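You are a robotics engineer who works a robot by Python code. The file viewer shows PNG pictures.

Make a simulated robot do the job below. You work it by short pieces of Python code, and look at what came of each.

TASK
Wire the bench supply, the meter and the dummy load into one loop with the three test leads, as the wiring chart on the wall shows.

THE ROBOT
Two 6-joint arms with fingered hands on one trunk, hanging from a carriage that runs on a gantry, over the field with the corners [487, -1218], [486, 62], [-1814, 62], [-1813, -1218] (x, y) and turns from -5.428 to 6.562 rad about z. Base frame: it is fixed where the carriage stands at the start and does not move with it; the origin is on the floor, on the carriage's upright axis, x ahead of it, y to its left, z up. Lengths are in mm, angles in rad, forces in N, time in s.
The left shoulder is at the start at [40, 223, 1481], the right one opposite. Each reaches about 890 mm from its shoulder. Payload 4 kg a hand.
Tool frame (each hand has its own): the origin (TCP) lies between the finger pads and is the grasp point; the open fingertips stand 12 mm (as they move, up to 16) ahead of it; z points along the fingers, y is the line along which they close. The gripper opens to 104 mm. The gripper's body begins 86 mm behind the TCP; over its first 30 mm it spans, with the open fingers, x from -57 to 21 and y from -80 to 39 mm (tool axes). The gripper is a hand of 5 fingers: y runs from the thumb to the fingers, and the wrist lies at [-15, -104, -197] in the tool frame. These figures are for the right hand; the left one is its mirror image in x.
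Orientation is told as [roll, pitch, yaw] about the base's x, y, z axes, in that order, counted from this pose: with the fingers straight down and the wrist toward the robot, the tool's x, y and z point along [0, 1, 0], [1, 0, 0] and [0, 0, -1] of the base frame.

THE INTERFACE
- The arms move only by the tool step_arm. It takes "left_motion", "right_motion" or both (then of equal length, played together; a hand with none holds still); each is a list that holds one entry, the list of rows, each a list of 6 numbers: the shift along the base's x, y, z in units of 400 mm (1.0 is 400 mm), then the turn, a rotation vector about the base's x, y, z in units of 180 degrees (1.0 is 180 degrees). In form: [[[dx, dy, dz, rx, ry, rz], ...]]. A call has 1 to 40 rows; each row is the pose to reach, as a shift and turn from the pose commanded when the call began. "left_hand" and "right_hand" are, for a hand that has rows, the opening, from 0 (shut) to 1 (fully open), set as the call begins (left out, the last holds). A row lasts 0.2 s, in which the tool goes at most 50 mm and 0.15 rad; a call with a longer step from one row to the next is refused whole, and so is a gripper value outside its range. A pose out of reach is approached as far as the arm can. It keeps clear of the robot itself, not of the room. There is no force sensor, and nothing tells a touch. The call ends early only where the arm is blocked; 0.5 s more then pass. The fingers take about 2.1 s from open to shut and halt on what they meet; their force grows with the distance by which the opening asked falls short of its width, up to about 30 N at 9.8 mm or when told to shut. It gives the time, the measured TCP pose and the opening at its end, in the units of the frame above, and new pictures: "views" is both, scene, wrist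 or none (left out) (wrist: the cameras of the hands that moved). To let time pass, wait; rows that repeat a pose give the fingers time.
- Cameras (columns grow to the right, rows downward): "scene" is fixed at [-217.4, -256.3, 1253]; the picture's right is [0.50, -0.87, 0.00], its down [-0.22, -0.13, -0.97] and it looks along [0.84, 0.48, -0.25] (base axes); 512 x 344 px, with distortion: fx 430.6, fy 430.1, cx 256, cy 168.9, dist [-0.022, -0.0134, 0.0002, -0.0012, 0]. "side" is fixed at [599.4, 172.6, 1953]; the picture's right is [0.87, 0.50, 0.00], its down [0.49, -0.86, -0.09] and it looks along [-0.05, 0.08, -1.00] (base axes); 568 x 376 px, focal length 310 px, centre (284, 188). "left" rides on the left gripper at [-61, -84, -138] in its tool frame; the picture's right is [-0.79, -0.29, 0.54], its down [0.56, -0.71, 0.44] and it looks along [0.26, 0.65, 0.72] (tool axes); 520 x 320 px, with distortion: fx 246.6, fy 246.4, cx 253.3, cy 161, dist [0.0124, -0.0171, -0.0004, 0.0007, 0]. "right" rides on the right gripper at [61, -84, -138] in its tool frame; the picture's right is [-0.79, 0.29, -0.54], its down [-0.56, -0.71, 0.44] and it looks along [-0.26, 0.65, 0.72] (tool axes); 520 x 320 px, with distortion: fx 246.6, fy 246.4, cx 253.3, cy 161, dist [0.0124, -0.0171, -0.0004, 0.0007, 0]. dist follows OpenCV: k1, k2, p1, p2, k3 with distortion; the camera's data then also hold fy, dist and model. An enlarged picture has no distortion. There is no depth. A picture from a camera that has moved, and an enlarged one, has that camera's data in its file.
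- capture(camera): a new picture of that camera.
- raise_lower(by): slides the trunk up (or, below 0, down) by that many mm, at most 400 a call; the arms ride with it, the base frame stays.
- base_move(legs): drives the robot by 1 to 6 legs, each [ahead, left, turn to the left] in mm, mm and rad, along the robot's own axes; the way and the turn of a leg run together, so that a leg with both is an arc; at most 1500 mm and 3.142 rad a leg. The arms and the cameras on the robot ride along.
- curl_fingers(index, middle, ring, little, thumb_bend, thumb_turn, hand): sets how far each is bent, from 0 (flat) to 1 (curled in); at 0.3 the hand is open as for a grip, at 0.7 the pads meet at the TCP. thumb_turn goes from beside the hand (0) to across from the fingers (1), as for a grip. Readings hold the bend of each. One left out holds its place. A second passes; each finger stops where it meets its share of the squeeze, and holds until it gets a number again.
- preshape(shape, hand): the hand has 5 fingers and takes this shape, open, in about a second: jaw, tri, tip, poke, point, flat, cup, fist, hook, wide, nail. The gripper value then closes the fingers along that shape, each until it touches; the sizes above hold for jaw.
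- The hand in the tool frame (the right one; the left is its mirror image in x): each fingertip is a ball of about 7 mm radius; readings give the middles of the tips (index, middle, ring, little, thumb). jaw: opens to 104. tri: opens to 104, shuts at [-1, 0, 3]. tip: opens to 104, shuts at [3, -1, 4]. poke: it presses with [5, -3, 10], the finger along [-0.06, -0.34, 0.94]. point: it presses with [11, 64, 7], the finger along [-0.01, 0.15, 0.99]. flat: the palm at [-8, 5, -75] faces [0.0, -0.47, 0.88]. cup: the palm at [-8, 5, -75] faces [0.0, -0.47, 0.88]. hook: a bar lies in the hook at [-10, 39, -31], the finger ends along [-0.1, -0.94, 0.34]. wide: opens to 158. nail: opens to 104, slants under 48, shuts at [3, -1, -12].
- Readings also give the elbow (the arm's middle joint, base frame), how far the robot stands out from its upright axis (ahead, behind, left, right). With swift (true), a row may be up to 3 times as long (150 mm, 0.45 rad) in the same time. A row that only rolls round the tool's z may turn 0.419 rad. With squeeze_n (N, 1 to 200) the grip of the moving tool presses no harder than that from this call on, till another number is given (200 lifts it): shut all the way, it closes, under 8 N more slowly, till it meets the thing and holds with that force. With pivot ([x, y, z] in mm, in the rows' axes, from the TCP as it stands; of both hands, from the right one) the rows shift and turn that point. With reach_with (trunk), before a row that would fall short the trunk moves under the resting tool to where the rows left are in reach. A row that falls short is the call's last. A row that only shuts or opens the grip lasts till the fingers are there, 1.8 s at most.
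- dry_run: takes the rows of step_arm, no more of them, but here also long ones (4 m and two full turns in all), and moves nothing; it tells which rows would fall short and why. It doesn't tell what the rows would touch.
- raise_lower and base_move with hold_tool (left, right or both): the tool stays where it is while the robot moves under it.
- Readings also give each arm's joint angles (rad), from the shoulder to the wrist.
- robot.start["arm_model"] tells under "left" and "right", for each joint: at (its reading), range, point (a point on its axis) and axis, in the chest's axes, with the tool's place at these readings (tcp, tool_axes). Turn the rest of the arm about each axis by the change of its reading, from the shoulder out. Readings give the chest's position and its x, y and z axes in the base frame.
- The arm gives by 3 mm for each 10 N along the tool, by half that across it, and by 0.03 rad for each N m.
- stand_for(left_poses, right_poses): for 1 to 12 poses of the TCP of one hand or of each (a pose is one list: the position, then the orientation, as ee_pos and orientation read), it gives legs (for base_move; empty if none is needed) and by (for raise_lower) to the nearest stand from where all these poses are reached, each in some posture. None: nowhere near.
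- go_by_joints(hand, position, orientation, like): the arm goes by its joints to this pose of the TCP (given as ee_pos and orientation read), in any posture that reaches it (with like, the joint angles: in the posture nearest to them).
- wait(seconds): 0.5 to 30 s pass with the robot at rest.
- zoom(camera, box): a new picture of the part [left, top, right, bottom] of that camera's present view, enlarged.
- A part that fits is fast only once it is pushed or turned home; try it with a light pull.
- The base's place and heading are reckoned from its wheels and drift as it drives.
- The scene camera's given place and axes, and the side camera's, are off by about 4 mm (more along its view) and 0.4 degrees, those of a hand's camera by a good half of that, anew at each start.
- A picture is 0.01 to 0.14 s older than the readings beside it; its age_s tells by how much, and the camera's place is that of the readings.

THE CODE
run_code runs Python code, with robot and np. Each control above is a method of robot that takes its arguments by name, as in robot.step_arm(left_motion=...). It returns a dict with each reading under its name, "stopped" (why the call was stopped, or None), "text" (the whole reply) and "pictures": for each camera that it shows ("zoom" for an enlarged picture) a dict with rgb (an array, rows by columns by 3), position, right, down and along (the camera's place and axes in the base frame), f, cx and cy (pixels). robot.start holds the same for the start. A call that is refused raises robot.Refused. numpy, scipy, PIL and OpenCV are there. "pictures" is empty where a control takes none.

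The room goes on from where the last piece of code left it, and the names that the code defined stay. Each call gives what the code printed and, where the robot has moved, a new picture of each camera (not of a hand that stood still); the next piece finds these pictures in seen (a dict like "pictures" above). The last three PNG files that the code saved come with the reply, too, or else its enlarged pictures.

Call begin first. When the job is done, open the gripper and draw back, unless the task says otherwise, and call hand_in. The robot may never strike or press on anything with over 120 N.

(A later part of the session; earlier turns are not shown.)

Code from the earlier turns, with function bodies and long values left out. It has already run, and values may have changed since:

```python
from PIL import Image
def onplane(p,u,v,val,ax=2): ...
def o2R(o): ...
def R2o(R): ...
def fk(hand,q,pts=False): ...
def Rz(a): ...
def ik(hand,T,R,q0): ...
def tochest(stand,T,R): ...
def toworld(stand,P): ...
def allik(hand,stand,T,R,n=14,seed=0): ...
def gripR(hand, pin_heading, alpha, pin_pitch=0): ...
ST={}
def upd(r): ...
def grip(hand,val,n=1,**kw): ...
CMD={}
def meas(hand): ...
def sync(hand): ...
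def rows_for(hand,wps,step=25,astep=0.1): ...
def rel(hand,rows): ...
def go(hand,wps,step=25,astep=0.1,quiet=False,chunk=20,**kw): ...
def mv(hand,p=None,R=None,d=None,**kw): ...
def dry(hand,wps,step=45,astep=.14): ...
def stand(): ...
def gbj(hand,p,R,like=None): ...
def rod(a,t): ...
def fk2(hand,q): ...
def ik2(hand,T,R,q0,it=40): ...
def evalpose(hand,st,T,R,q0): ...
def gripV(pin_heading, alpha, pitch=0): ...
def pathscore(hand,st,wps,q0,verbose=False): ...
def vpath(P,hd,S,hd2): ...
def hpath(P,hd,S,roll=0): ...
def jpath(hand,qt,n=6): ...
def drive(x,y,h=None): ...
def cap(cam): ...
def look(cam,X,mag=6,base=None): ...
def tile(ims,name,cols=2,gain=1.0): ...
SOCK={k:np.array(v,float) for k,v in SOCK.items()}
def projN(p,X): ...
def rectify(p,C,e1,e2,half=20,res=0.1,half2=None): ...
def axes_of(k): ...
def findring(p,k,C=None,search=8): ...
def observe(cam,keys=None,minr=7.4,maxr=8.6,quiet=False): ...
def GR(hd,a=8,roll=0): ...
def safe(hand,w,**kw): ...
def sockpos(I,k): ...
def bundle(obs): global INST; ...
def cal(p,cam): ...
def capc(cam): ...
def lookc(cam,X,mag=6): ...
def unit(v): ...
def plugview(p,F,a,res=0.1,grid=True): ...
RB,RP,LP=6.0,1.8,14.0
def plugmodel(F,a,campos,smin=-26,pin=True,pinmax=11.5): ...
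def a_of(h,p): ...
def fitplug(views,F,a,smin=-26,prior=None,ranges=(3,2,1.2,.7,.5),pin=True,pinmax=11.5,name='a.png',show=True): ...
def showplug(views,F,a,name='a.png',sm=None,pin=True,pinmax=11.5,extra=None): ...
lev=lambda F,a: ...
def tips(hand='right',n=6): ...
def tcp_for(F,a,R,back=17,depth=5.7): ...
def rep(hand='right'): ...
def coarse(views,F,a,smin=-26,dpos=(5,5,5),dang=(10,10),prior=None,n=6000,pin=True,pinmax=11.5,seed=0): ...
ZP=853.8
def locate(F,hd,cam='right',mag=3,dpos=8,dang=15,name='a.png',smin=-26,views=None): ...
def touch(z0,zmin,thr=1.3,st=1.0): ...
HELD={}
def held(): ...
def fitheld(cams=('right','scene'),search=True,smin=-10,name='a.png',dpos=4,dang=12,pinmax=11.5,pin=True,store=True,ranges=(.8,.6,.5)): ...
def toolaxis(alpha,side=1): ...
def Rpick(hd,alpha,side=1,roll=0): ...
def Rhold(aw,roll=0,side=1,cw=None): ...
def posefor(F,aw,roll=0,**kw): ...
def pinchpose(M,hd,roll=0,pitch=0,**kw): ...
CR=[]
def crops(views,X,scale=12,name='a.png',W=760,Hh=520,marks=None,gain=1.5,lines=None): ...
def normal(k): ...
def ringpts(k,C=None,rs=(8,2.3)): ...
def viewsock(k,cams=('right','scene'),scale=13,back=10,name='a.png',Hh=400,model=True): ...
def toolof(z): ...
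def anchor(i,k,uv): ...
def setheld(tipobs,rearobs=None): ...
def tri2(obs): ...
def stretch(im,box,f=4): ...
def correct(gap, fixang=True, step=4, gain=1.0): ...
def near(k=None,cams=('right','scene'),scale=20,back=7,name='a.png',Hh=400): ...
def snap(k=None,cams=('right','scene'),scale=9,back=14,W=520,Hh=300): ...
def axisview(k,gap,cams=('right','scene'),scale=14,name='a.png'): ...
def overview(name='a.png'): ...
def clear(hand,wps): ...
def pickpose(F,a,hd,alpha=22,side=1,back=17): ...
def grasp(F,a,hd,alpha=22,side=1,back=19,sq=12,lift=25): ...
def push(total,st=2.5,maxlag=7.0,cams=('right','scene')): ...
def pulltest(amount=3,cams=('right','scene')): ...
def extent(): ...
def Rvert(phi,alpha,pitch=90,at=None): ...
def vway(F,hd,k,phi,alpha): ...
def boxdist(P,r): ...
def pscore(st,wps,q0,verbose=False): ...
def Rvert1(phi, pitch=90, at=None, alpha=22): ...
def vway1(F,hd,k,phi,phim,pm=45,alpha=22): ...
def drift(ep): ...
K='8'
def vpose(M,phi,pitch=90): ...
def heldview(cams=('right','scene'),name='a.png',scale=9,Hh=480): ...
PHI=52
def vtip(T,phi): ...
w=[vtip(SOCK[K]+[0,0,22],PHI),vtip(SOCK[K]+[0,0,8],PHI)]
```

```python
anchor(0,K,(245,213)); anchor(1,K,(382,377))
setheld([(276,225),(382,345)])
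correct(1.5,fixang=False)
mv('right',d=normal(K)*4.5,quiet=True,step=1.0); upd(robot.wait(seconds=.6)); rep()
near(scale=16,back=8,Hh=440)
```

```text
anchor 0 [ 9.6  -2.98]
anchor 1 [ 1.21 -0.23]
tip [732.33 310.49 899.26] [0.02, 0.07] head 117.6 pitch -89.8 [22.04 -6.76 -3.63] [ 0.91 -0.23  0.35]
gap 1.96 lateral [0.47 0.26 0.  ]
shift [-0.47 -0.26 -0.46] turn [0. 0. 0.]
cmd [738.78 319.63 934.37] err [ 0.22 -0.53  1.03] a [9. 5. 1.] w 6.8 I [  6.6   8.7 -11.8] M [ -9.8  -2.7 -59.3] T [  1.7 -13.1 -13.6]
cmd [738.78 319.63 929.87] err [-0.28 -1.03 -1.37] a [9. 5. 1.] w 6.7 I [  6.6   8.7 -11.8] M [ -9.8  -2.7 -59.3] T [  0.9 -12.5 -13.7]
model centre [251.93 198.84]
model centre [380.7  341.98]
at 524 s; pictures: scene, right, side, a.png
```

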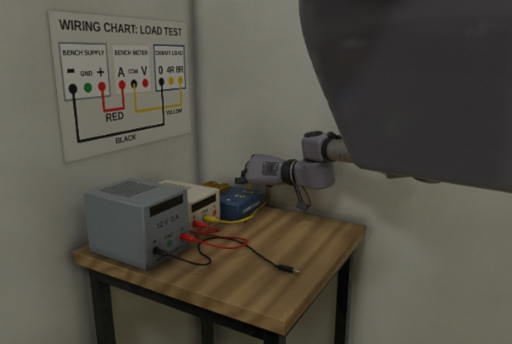

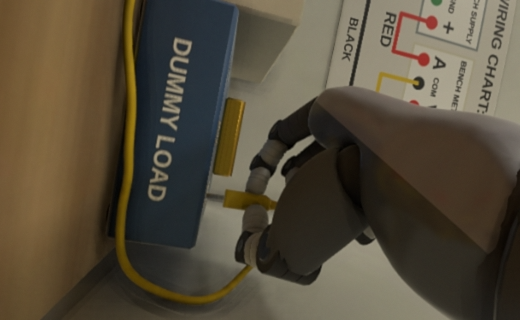

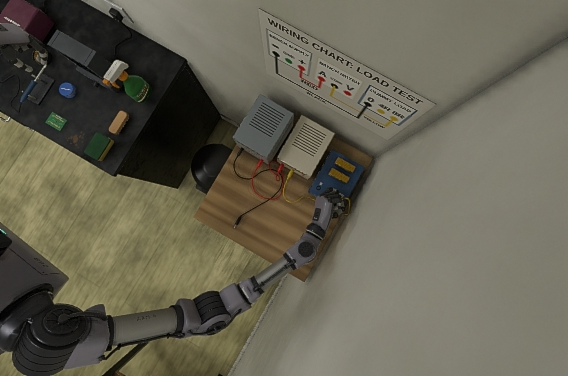

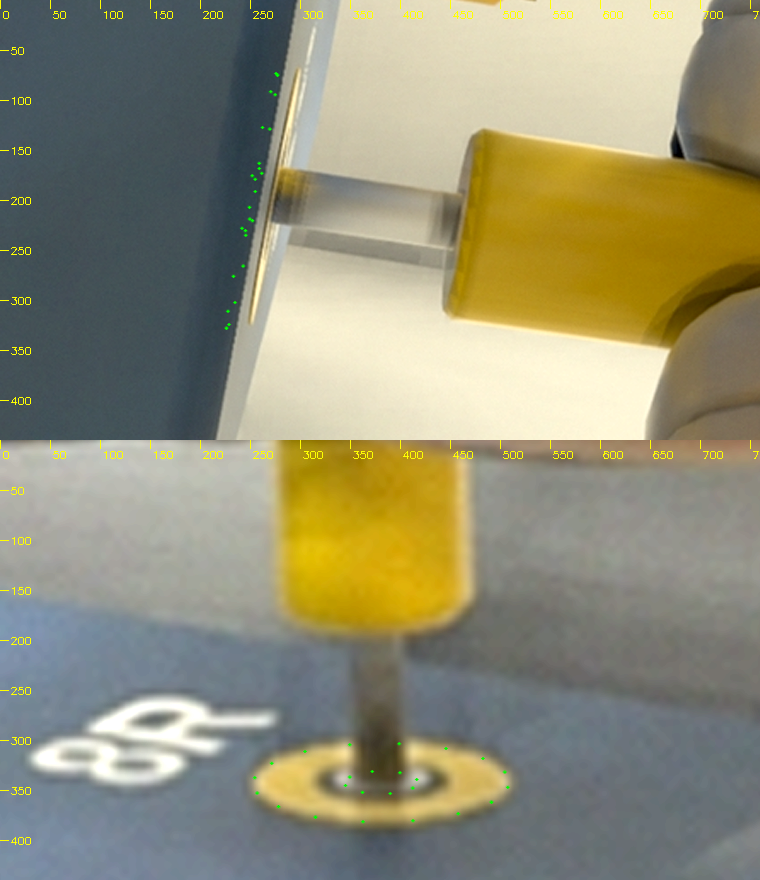

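```python
push(10,st=2.5,maxlag=6.5)
```

```text
pushed 2.5 moved 1.8 err [ 0.22 -0.23 -0.67] w 6.6 I [6.6, 8.7, -11.8] T [0.1, -12.4, -13.8]
pushed 5.0 moved 2.2 err [-0.98  2.07  1.43] w 6.2 I [6.8, 8.3, -12.0] T [0.1, -12.4, -13.8]
pushed 7.5 moved 4.5 err [-0.18  0.37  1.63] w 5.9 I [6.8, 8.3, -12.0] T [0.1, -12.4, -13.8]
pushed 10.0 moved 6.2 err [0.02 1.07 2.43] w 6.0 I [6.8, 8.3, -12.0] T [0.1, -12.4, -13.8]
at 529 s; pictures: scene, right, side, t.png, a.png
```

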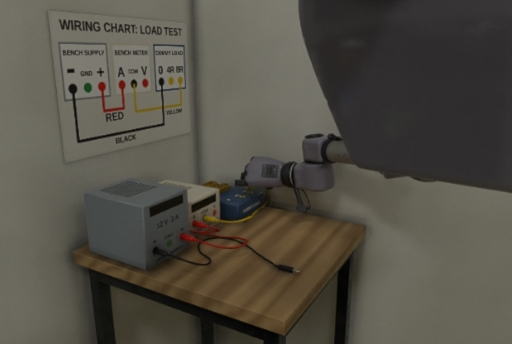

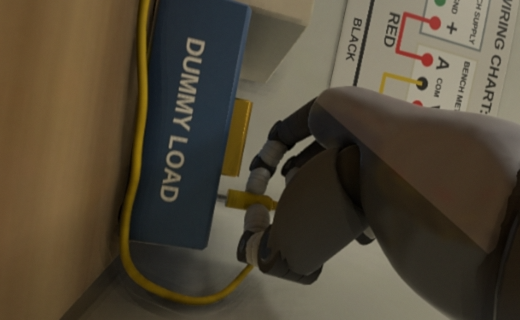

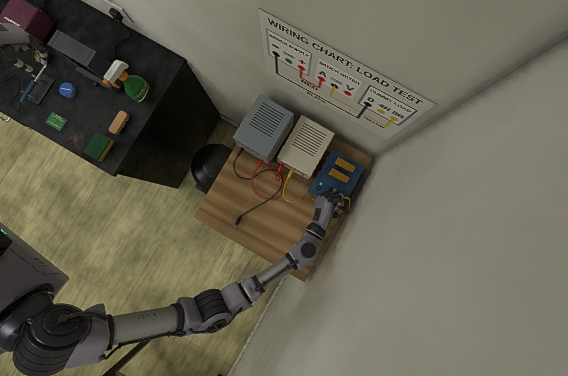

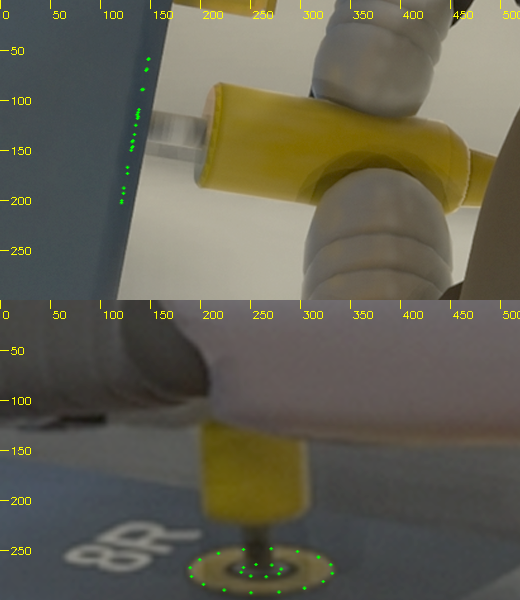

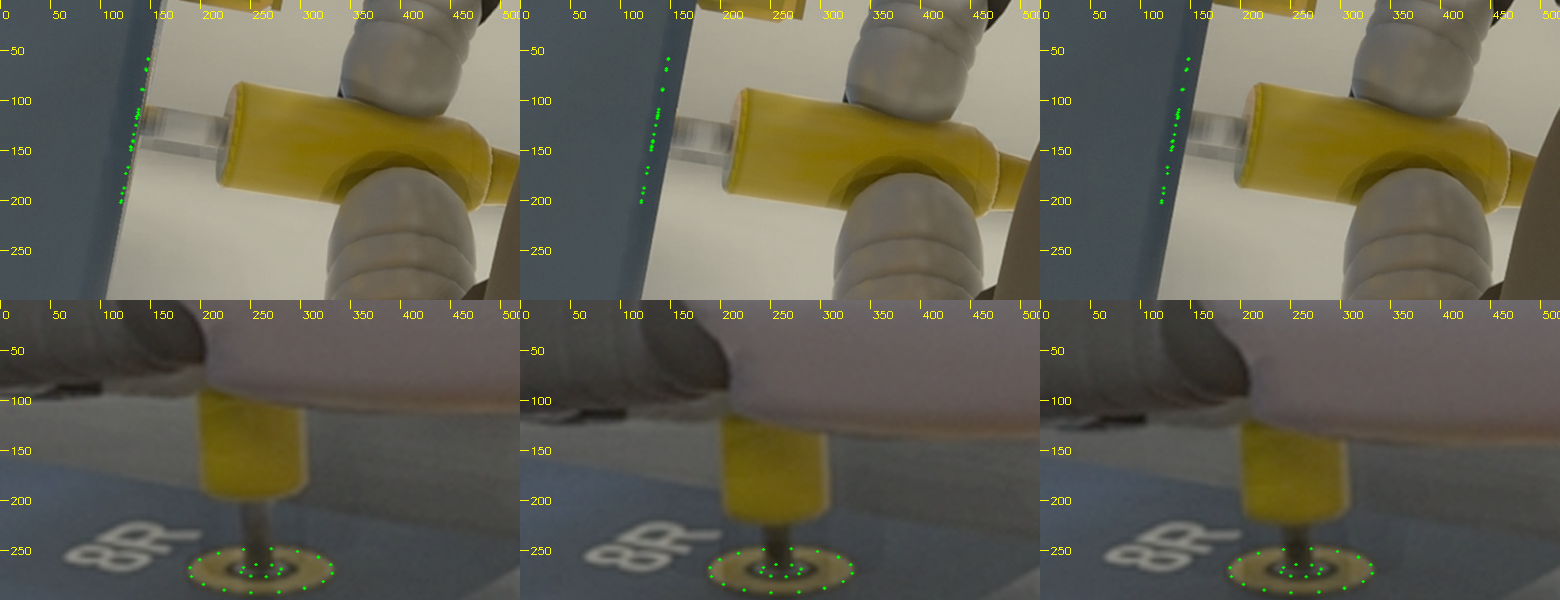

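```python
grip('right',0.0,n=1,squeeze_n=16)
push(6,st=2.0,maxlag=7)
```

```text
pushed 2.0 moved -0.2 err [0.52 0.97 4.73] w 6.0 I [6.8, 8.3, -12.0] T [0.1, -12.4, -13.8]
pushed 4.0 moved 0.4 err [0.12 0.27 6.13] w 6.4 I [7.0, 7.5, -13.2] T [0.1, -12.4, -13.8]
pushed 6.0 moved 2.3 err [0.12 2.17 6.23] w 6.8 I [7.0, 7.5, -13.2] T [-0.9, -11.1, -13.7]
at 533 s; pictures: scene, side, t.png, a.png
```

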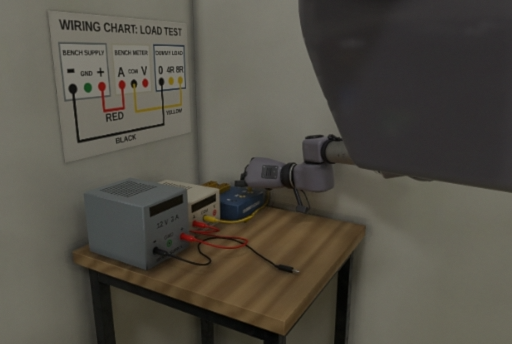

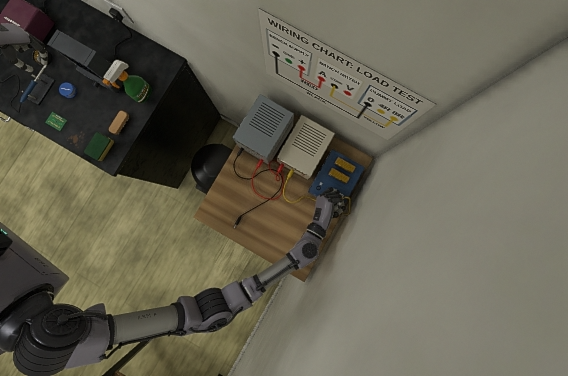

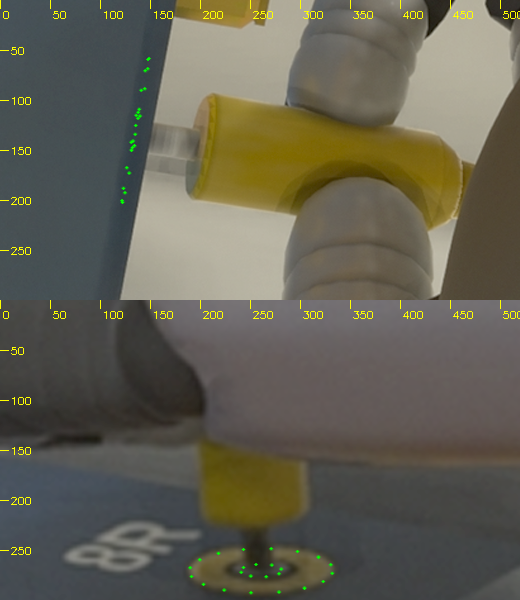

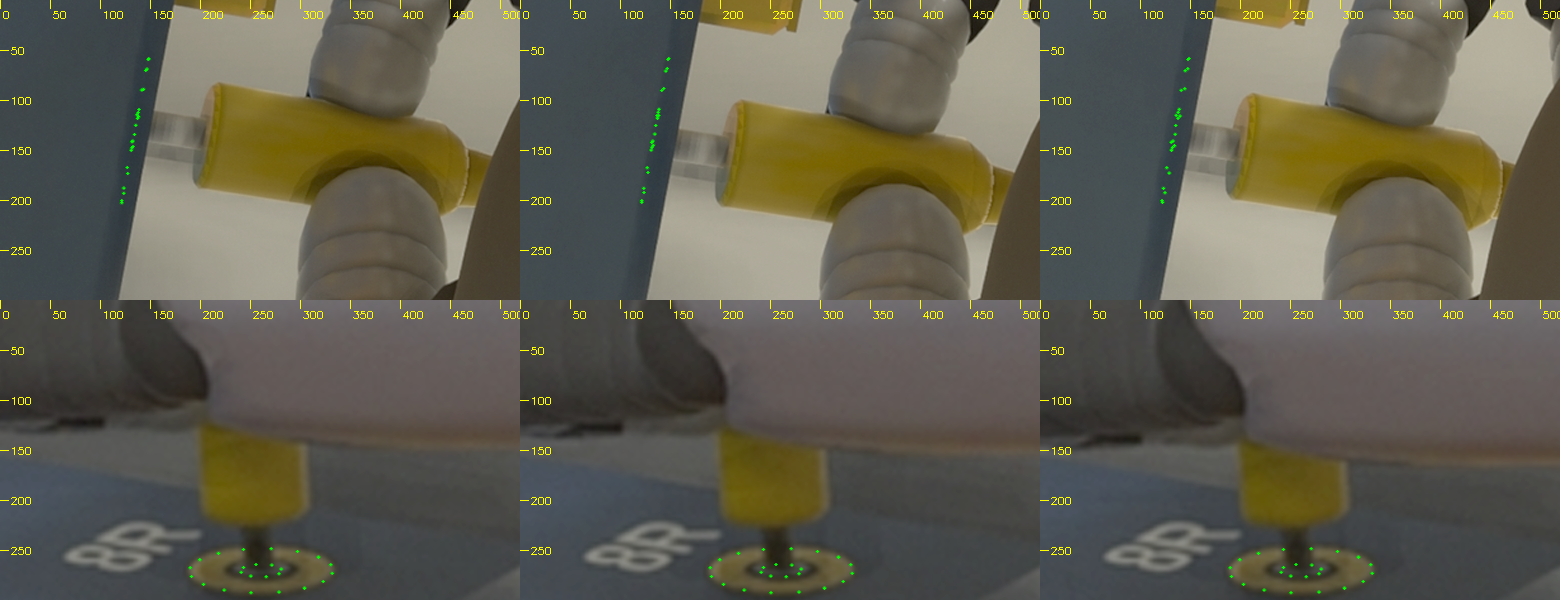

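```python
rep(); print(ST['right_joint angles'])
v=[lookc(c,SOCK[K]+np.array([0,0,14]),6) for c in ('right','scene','side')]
n=normal(K); F=SOCK[K]-6*n; ims=[]
for z in v:
    P,N=plugmodel(F,n,z['position'],-27,False)
    crops([z],F-8*n,scale=16,Hh=480,name='t.png',lines=list(P)+ringpts(K),marks=[F,F-30*n]); ims.append(np.array(Image.open('t.png')))
tile(ims,'a.png',cols=2)
```

```text
cmd [738.78 319.63 913.87] err [0.12 2.17 6.23] a [11.  6.  0.] w 6.8 I [  7.    7.5 -13.2] M [ -9.8  -2.7 -59.3] T [ -0.9 -11.1 -13.7]
[0.391, 0.644, 0.0, 0.953, 2.1, -0.456, -2.717]
at 533 s; pictures: t.png, a.png
```

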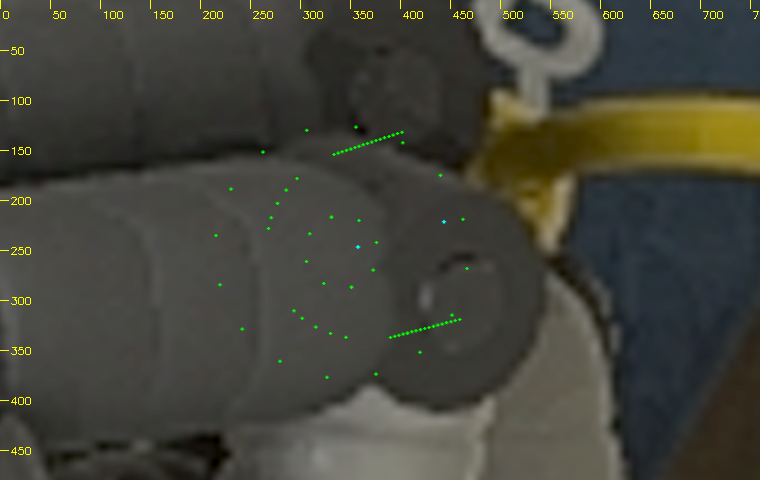

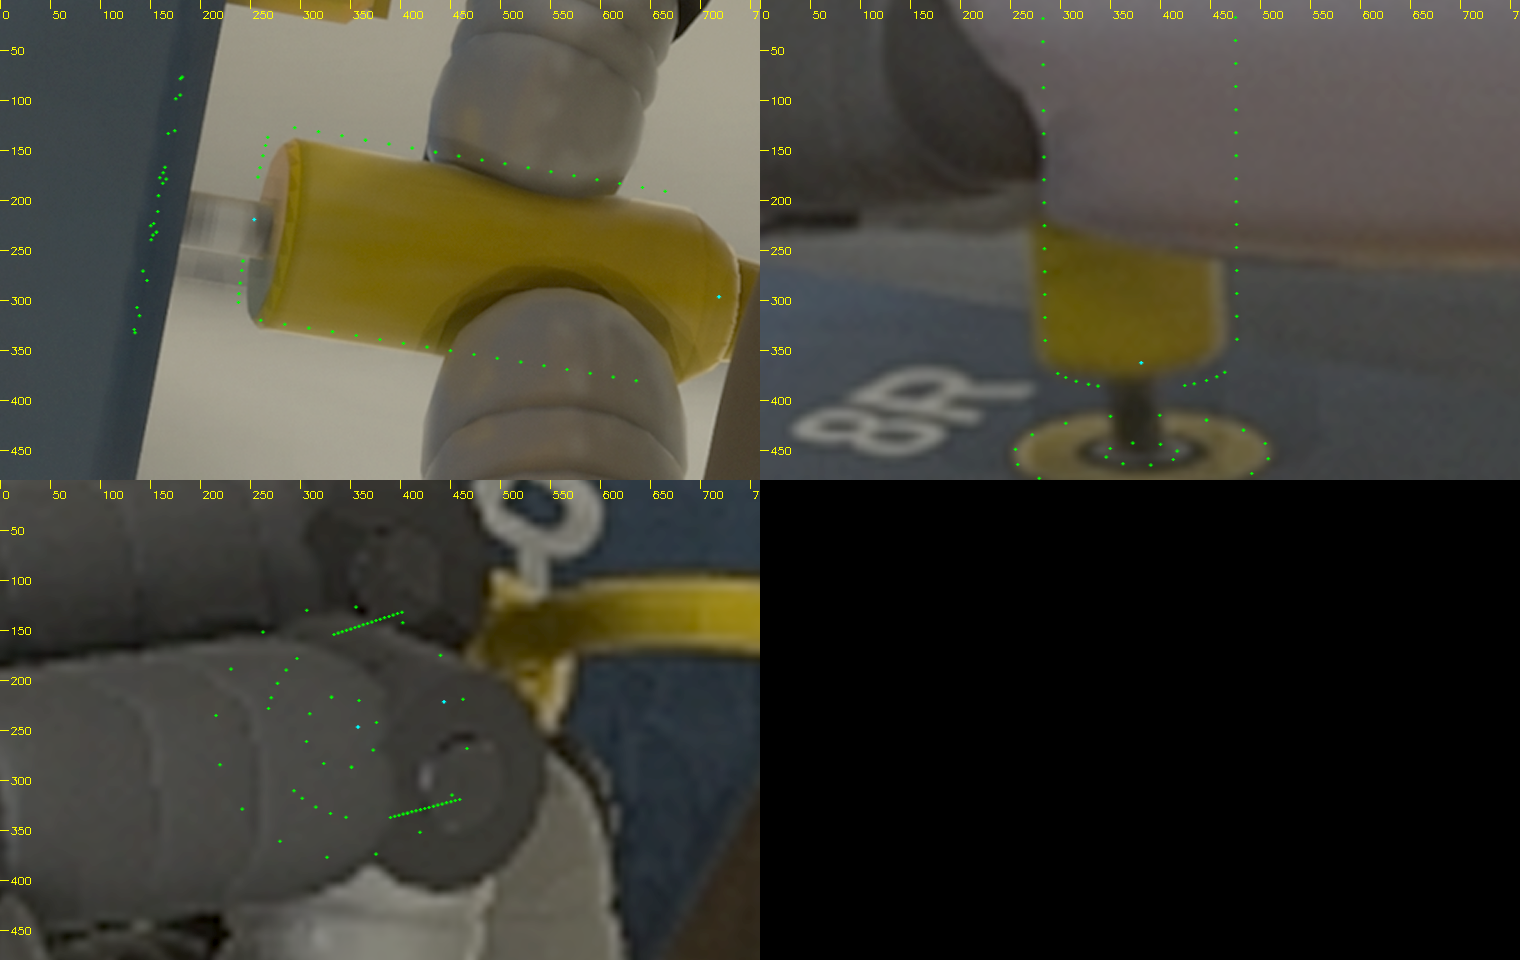

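```python
mv('right',d=np.array([0.2,-1.6,2.5]),quiet=True,step=1.0); upd(robot.wait(seconds=.5)); rep()
push(4.5,st=1.5,maxlag=7.5)
```

```text
cmd [738.98 318.03 916.37] err [0.72 1.67 3.63] a [13.  5.  0.] w 6.3 I [  7.2   8.2 -11.8] M [ -9.8  -2.7 -59.3] T [  0.  -11.8 -14.2]
pushed 1.5 moved 0.4 err [1.02 1.87 4.73] w 6.3 I [7.2, 8.2, -11.8] T [0.0, -11.8, -14.2]
pushed 3.0 moved 0.6 err [0.02 1.67 6.03] w 6.3 I [7.2, 8.2, -11.8] T [0.0, -11.8, -14.2]
pushed 4.5 moved 4.3 err [-0.08  0.97  3.83] w 6.1 I [7.2, 8.2, -11.8] T [0.0, -11.8, -14.2]
at 538 s; pictures: scene, right, side, t.png, a.png
```

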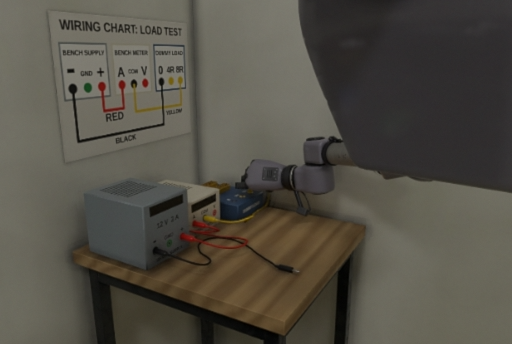

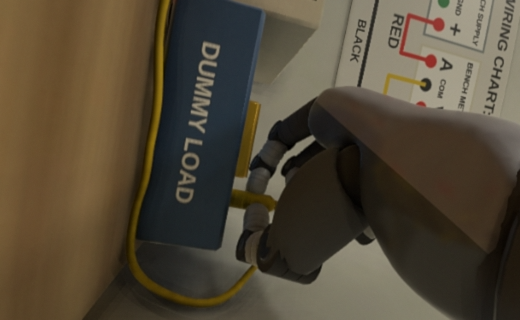

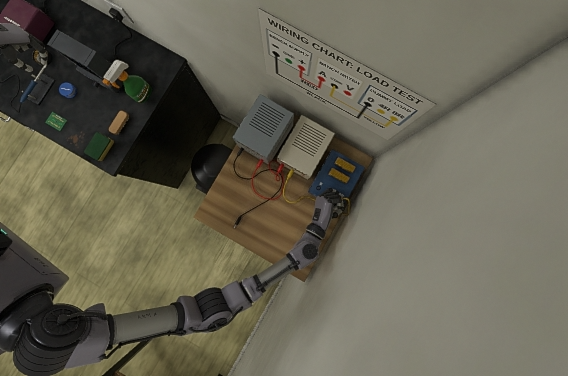

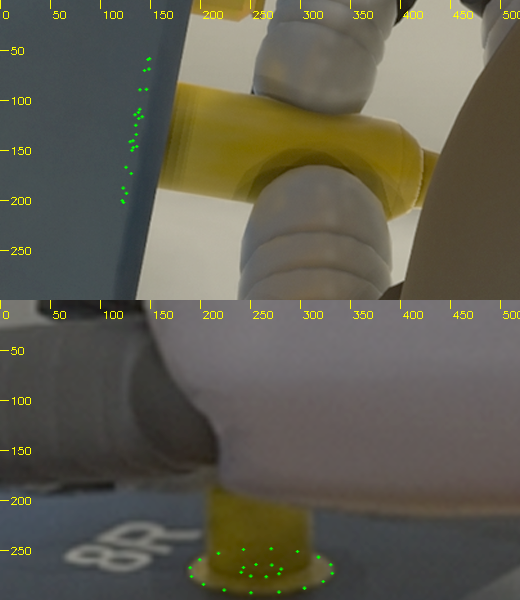

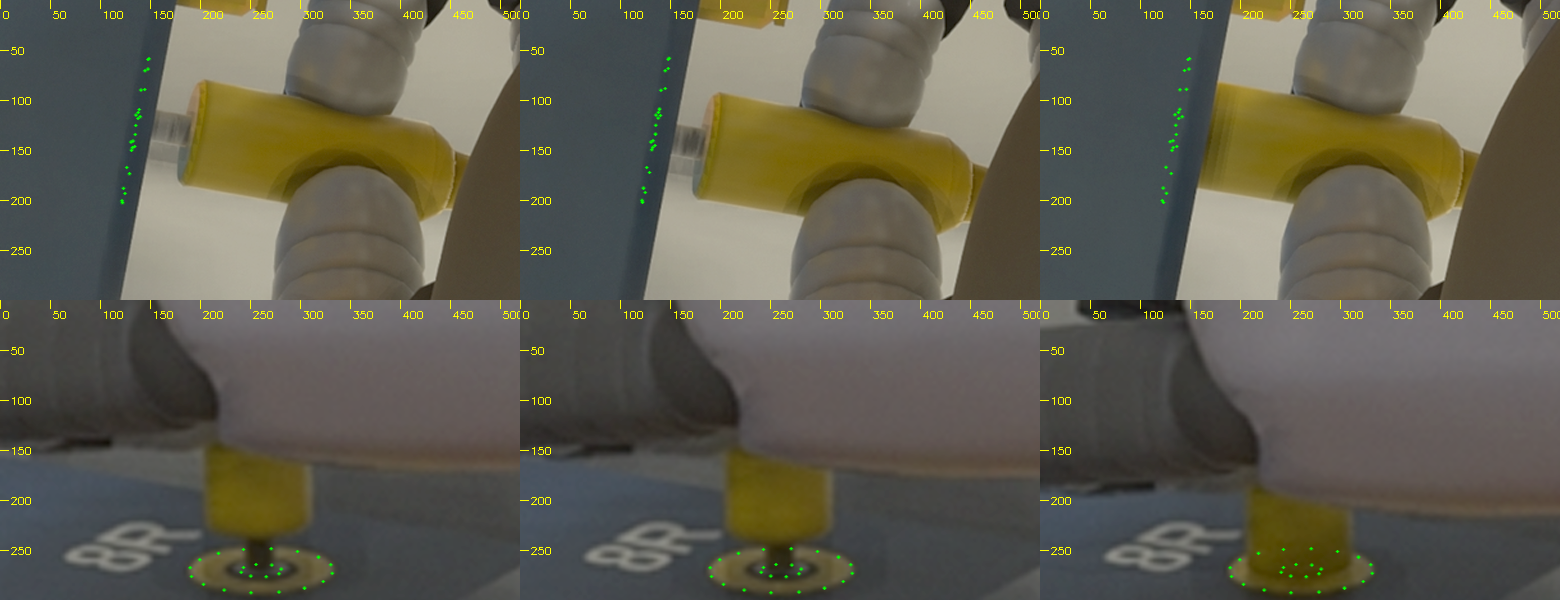

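```python
push(3,st=1.5,maxlag=7.0)
z=lookc('scene',SOCK[K]+np.array([0,0,5]),6)
n=normal(K); F=SOCK[K]
P,N=plugmodel(F,n,z['position'],-27,False)
crops([z],F-3*n,scale=22,Hh=400,name='b.png',lines=list(P)+ringpts(K))
tile([CR[0]['rgb']],'c.png',cols=1,gain=1.8)
```

```text
pushed 1.5 moved -0.1 err [0.12 1.17 5.43] w 6.5 I [7.1, 7.7, -12.7] T [0.9, -12.1, -14.1]
pushed 3.0 moved 0.9 err [1.72 1.37 5.93] w 7.1 I [6.2, 7.7, -13.5] T [0.9, -12.1, -14.1]
at 540 s; pictures: scene, side, a.png, b.png, c.png
```

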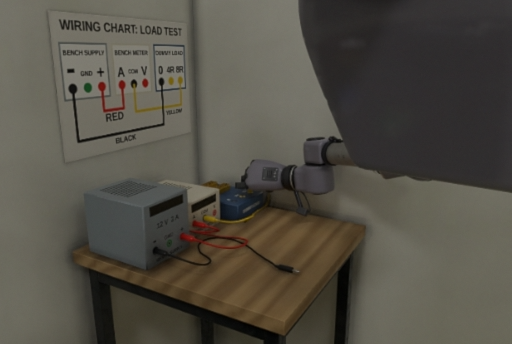

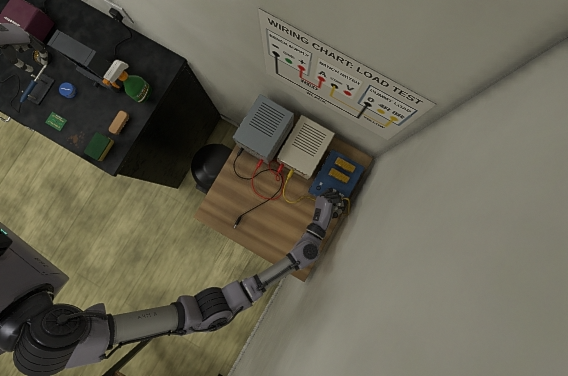

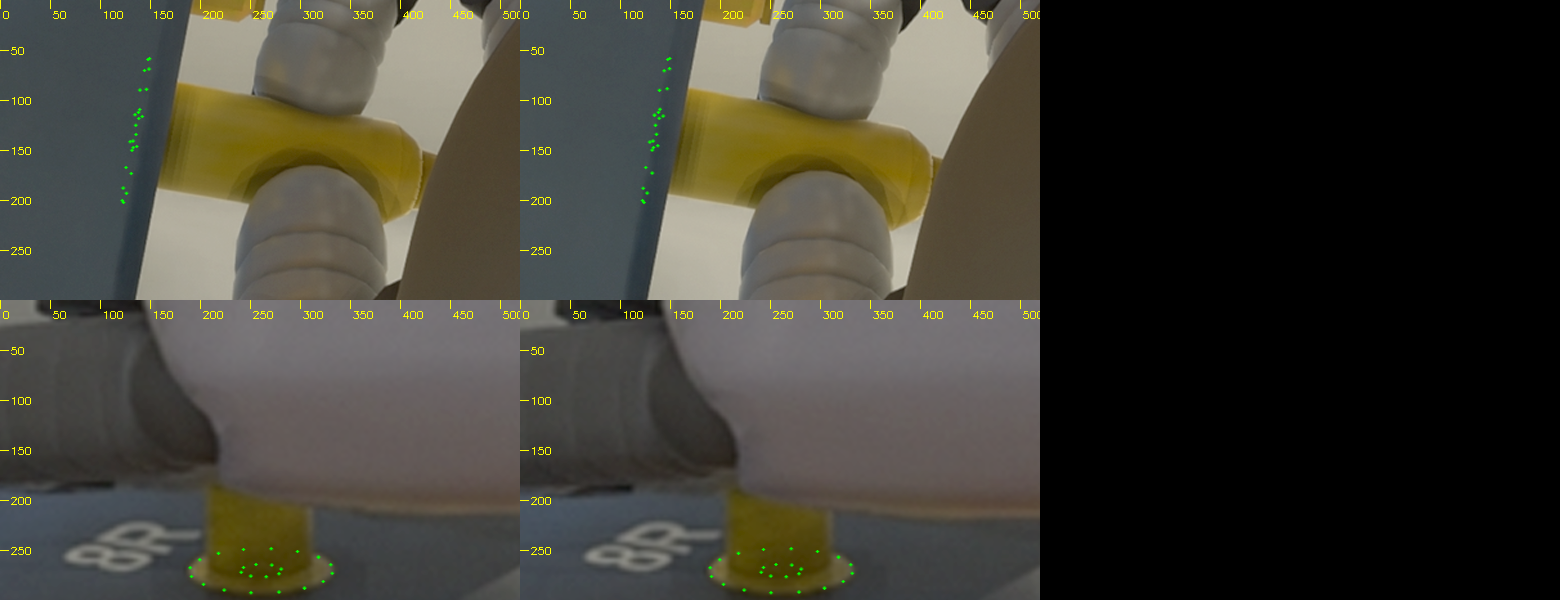

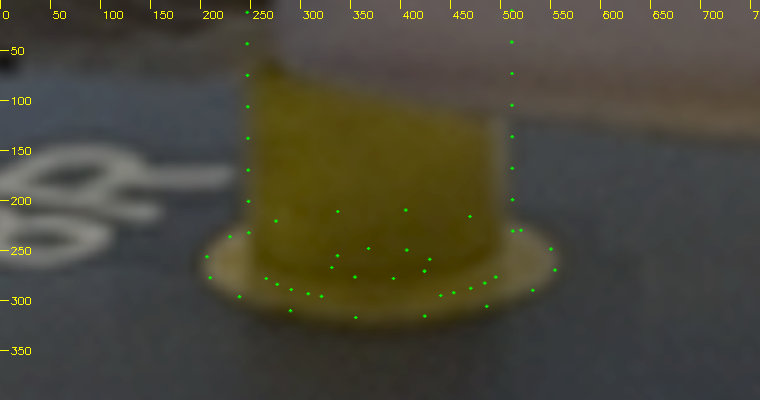

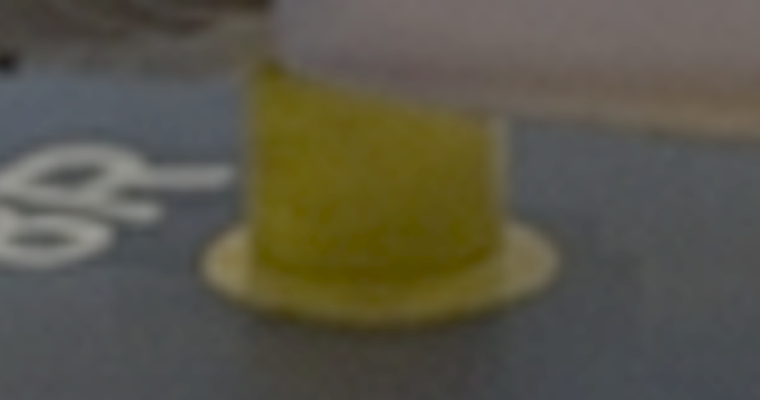

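```python
pulltest(); rep()
```

```text
cmd [739.41 318.37 914.8 ] err [-0.81  0.33  1.2 ] a [ 7.  0. -3.] w 5.8 I [  6.6   6.8 -11.9] M [ -9.8  -2.7 -59.3] T [  1.6 -11.7 -12.9]
cmd [739.41 318.37 917.8 ] err [-1.61 -0.87 -0.7 ] a [ 7.  7. -2.] w 5.9 I [  6.7   8.  -12.2] M [ -9.8  -2.7 -59.3] T [  0.8 -13.4 -13.6]
cmd [739.41 318.37 910.8 ] err [0.19 0.23 3.5 ] a [11.  6.  0.] w 6.8 I [  6.9   8.  -12.3] M [ -9.8  -2.7 -59.3] T [ -0.8 -11.7 -13.9]
cmd [739.41 318.37 915.3 ] err [-0.41 -0.77  0.3 ] a [11.  5. -2.] w 5.7 I [  6.6   8.  -11.8] M [ -9.8  -2.7 -59.3] T [  1.2 -11.4 -13.8]
at 546 s; pictures: scene, side, t.png, c.png
```

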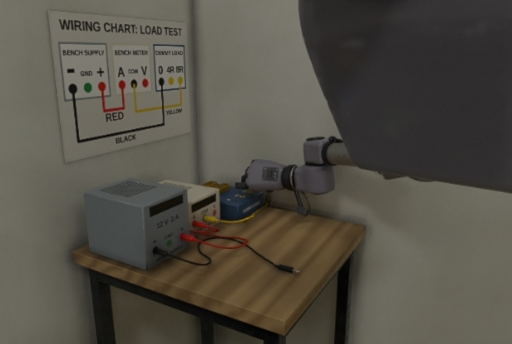

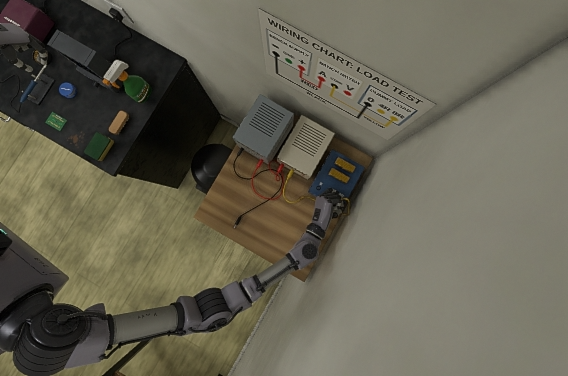

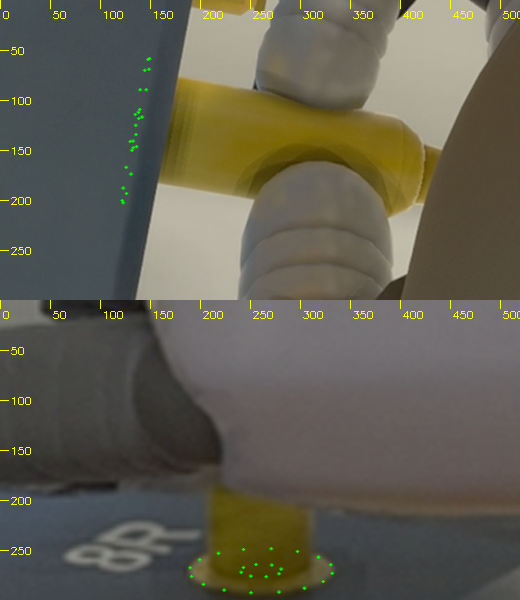

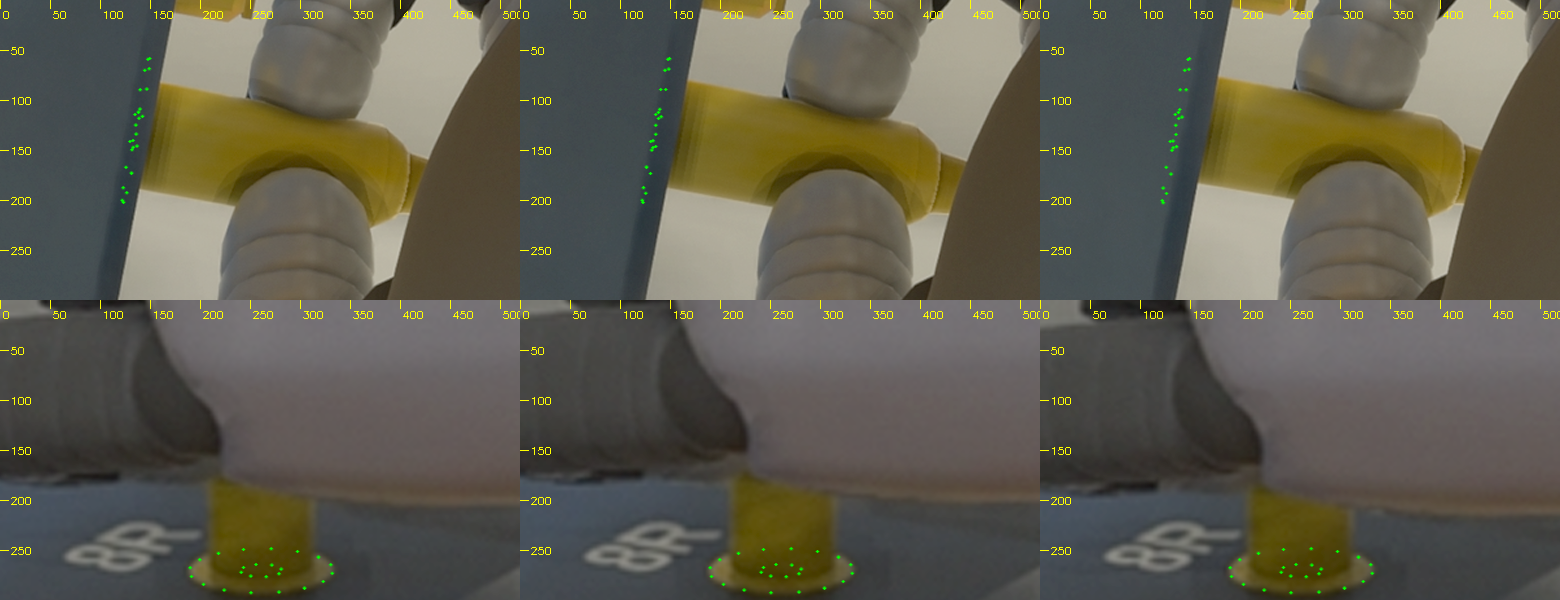

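```python
grip('right',0.21); rep()
u=np.array([np.cos(np.radians(PHI)),np.sin(np.radians(PHI)),0])
mv('right',d=-u*12+np.array([0,0,3]),quiet=True,step=3)
mv('right',d=-u*14+np.array([0,0,16]),quiet=True,step=4); upd(robot.wait(seconds=.6)); rep()
near(scale=18,back=8,Hh=440)
```

```text
cmd [739.41 318.37 915.3 ] err [-0.91 -0.07 -0.7 ] a [ 9.  4. -2.] w 22.8 I [  7.4  17.8 -11.6] M [ -9.9  -3.6 -48.2] T [  0.1 -18.5 -12.2]
cmd [723.4  297.88 934.3 ] err [-0.5  -0.78  0.  ] a [ 7.  6. -1.] w 22.5 I [  7.4  17.8 -11.6] M [ -9.7  -3.6 -46.9] T [  0.1 -18.5 -12.2]
model centre [235.39 197.17]
model centre [380.79 357.23]
at 551 s; pictures: scene, right, side, a.png
```

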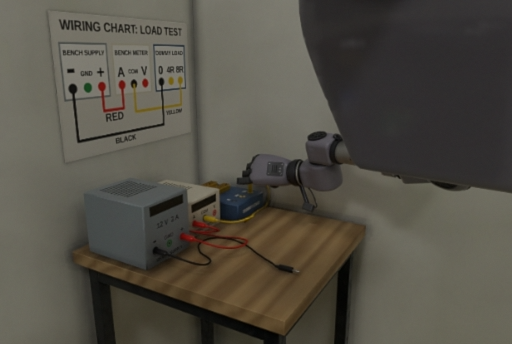

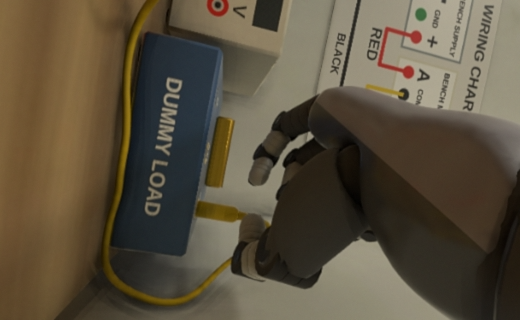

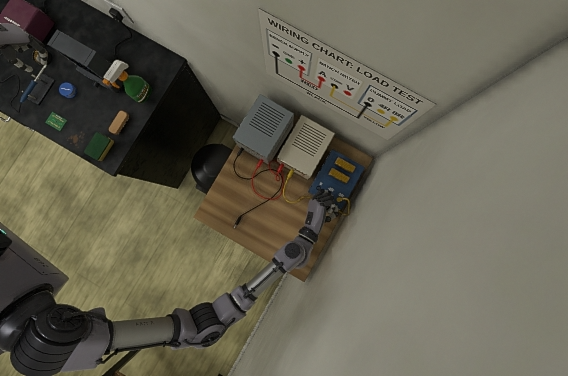

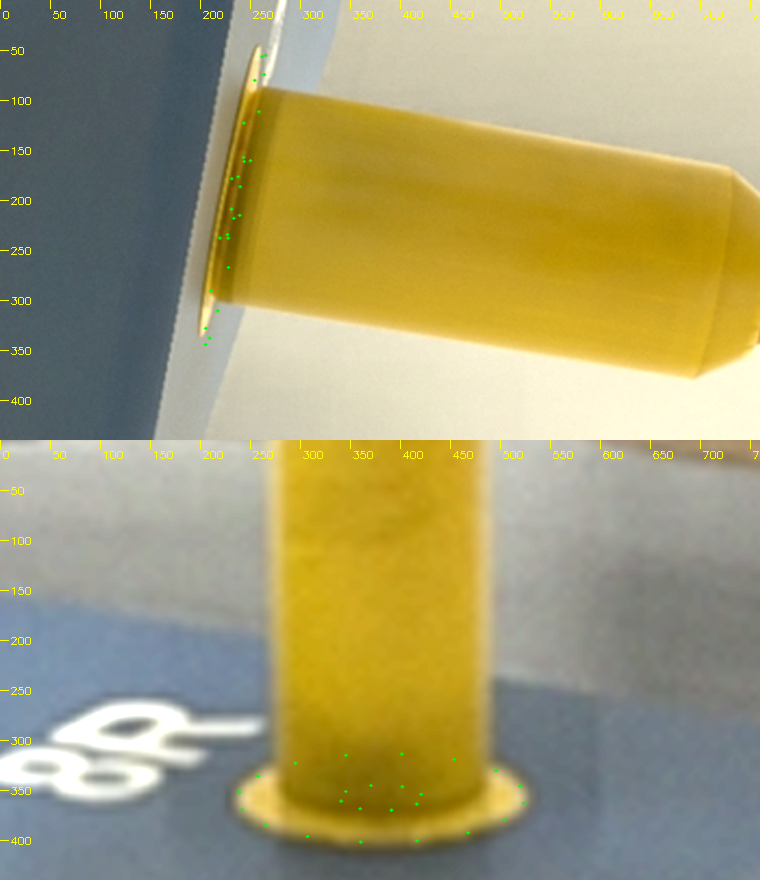

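```python
mv('right',d=-u*40+np.array([0,0,15]),quiet=True,step=10)
mv('right',d=np.array([-40,-50,40]),quiet=True,step=15); rep()
overview()
```

```text
cmd [658.78 216.36 989.3 ] err [-0.18 -1.46  1.4 ] a [ 3.  5. -0.] w 22.5 I [  7.4  17.8 -11.6] M [ -9.7  -3.6 -46.9] T [  0.1 -18.5 -12.2]
at 554 s; pictures: scene, right, side, a.png
```

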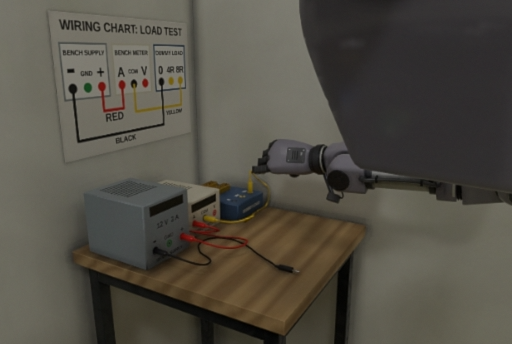

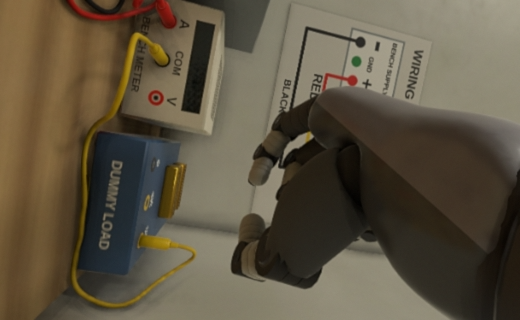

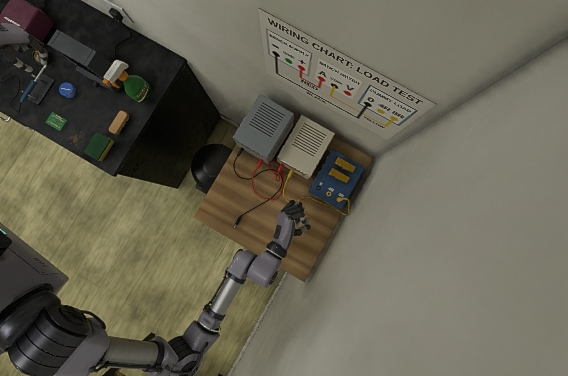

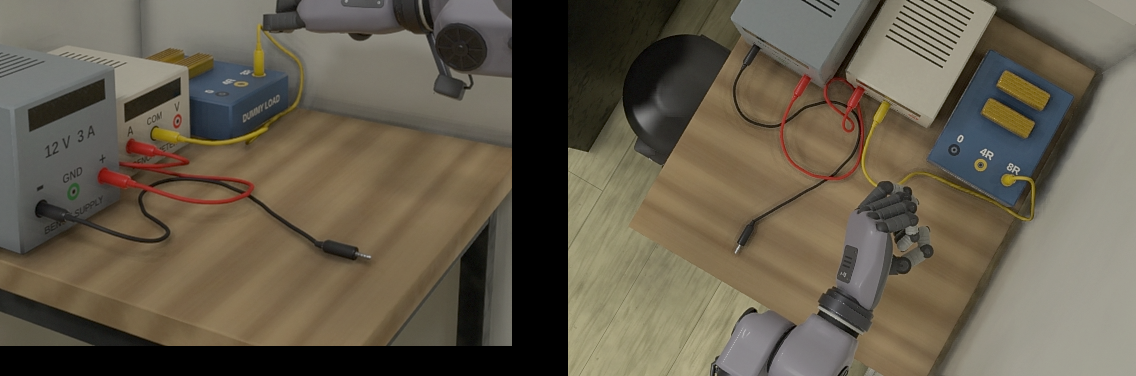

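```python
K='0'; PHI=72
v=[lookc('scene',[468,70,ZP],6),lookc('side',[468,70,ZP],6)]
Fb,ab,hdb=locate([468,60,ZP],-88,views=v,smin=-26,name='a.png'); print(Fb,ab,hdb)
print(stand(), ST['right_joint angles'])
w=vway1(Fb,hdb,'0',72,72)
st=list(stand())
for dz in (0,30,60):
    s2=list(st); s2[-1]+=dz
    print(dz,pscore(s2,[CMD['right']]+[(w[1][0]+[0,0,40],w[1][1])]+w,ST['right_joint angles'],dz==0)[:2])
print(robot.start['arm_model']['right'])
```

```text
F [466.39  58.91 853.82] head -90.0 pitch -0.0 tip [466.38  44.91 853.82] inl 0.68
[466.39  58.91 853.82] [-0. -1. -0.] -90.01966427016679
(104.9, -266.1, np.float64(1.4487979170329874), 1342.5) [-0.213, 0.696, 0.0, 1.756, 0.431, -0.075, -0.901]
[659. 216. 989.] [-0.21  0.69  0.    1.76  0.45 -0.09 -0.93] 0.76 clear 102 wr [ 628.    3. 1049.] hous [ 554.    2. 1032.] elb [ 546. -305. 1077.] cam [616.  51. 964.]
[626. 193. 982.] [-0.27  0.84  0.    1.93  0.65 -0.37 -0.89] 0.58 clear 117 wr [ 620.   -0. 1094.] hous [ 546.  -11. 1083.] elb [ 582. -318. 1114.] cam [ 597.   24. 1002.]
[594. 170. 974.] [-0.26  0.96  0.    2.03  0.89 -0.64 -0.89] 0.48 clear 100 wr [ 614.   11. 1131.] hous [ 541.   -7. 1130.] elb [ 607. -310. 1143.] cam [ 582.   10. 1038.]
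[562. 147. 967.] [-0.15  0.95  0.    2.06  1.11 -0.99 -0.92] 0.46 clear 98 wr [ 609.   34. 1154.] hous [ 538.   13. 1167.] elb [ 609. -287. 1139.] cam [ 569.    7. 1068.]
[530. 123. 959.] [ 0.01  0.83  0.    2.01  1.23 -1.39 -0.92] 0.5 clear 121 wr [ 602.   65. 1163.] hous [ 534.   43. 1187.] elb [ 586. -252. 1109.] cam [ 558.   15. 1090.]
[497. 100. 951.] [ 0.15  0.67  0.    1.92  1.27 -1.75 -0.88] 0.26 clear 146 wr [ 591.  100. 1155.] hous [ 528.   78. 1190.] elb [ 551. -211. 1080.] cam [ 546.   30. 1102.]
[465.  77. 944.] [ 0.24  0.52  0.    1.8   1.3  -2.04 -0.82] -0.04 clear 163 wr [ 574.  135. 1130.] hous [ 518.  113. 1176.] elb [ 513. -174. 1060.] cam [ 532.   51. 1101.]
[465.  77. 844.] [ 0.22  0.38  0.    1.53  1.04 -1.93 -1.11] 0.07 clear 124 wr [ 574.  135. 1030.] hous [ 514.  134. 1076.] elb [ 471. -170. 1038.] cam [ 532.   51. 1001.]
[465.  77. 904.] [ 0.22  0.46  0.    1.71  1.19 -2.01 -0.93] -0.0 clear 163 wr [ 574.  135. 1090.] hous [ 516.  121. 1136.] elb [ 495. -175. 1049.] cam [ 532.   51. 1061.]
[490. 121. 919.] [ 0.19  0.57  0.    1.78  1.21 -1.74 -0.98] 0.27 clear 143 wr [ 594.  118. 1117.] hous [ 532.  102. 1157.] elb [ 525. -193. 1063.] cam [ 546.   49. 1066.]
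[515. 165. 934.] [ 0.14  0.65  0.    1.83  1.2  -1.43 -1.03] 0.57 clear 129 wr [ 608.  101. 1128.] hous [ 543.   86. 1163.] elb [ 547. -211. 1076.] cam [ 556.   53. 1059.]
[540. 209. 950.] [ 0.1   0.69  0.    1.83  1.17 -1.13 -1.1 ] 0.68 clear 121 wr [ 616.   88. 1123.] hous [ 549.   76. 1154.] elb [ 555. -225. 1081.] cam [ 564.   65. 1042.]
[578. 247. 950.] [ 0.1   0.7   0.    1.71  1.26 -0.88 -1.39] 0.8 clear 96 wr [ 641.   87. 1094.] hous [ 577.   81. 1132.] elb [ 559. -224. 1084.] cam [ 596.   84. 1006.]
[617. 285. 951.] [ 0.17  0.7   0.    1.51  1.53 -0.7  -1.85] 0.9 clear 68 wr [ 669.   94. 1055.] hous [ 619.   95. 1110.] elb [ 559. -207. 1087.] cam [631. 114. 966.]
[655. 323. 951.] [ 0.34  0.67  0.    1.14  2.01 -0.72 -2.55] 0.45 clear 36 wr [ 701.  112. 1009.] hous [ 688.  118. 1083.] elb [ 557. -162. 1098.] cam [669. 153. 925.]
[655. 323. 915.] [ 0.4   0.62  0.    0.95  2.08 -0.8  -2.72] 0.28 clear 27 wr [701. 112. 973.] hous [ 700.  122. 1047.] elb [ 547. -143. 1097.] cam [669. 153. 889.]
0 (np.float64(-0.03651909742793569), np.float64(27.174074875746896))
30 (np.float64(-0.024858255446276775), np.float64(24.67181000826281))
60 (-9, 0)
{'at': [0.59236, -0.28815, 0.0, 0.93009, 2.77333, 0.90809, -2.9243], 'range': [[-1.15192, 2.96706], [-0.40143, 2.56563], [0.0, 0.0], [0.03491, 2.51327], [-2.86234, 2.86234], [-2.00713, 2.00713], [-3.00197, 3.00197]], 'point': [[40.0, -152.4, 0.0], [40.0, -223.0, 0.0], [95.3, -193.6, -82.1], [249.3, -125.2, -256.8], [344.7, -101.5, -289.0], [540.8, -4.7, -302.9], [573.9, -4.7, -346.9]], 'axis': [[0.0, -1.0, 0.0], [-0.8296, 0.0, -0.5584], [0.0, 0.0, 0.0], [0.1587, -0.9588, -0.2358], [0.9851, 0.1699, -0.0279], [-0.1721, 0.9765, -0.1298], [0.6019, 0.0, -0.7986]], 'slides': [False, False, False, False, False, False, False], 'tcp': [645.3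, 10.3, -500.2], 'tool_axes': [[0.0001, 1.0, 0.0], [1.0, -0.0001, 0.0001], [0.0001, 0.0, -1.0]]}
at 554 s; pictures: a.png
```

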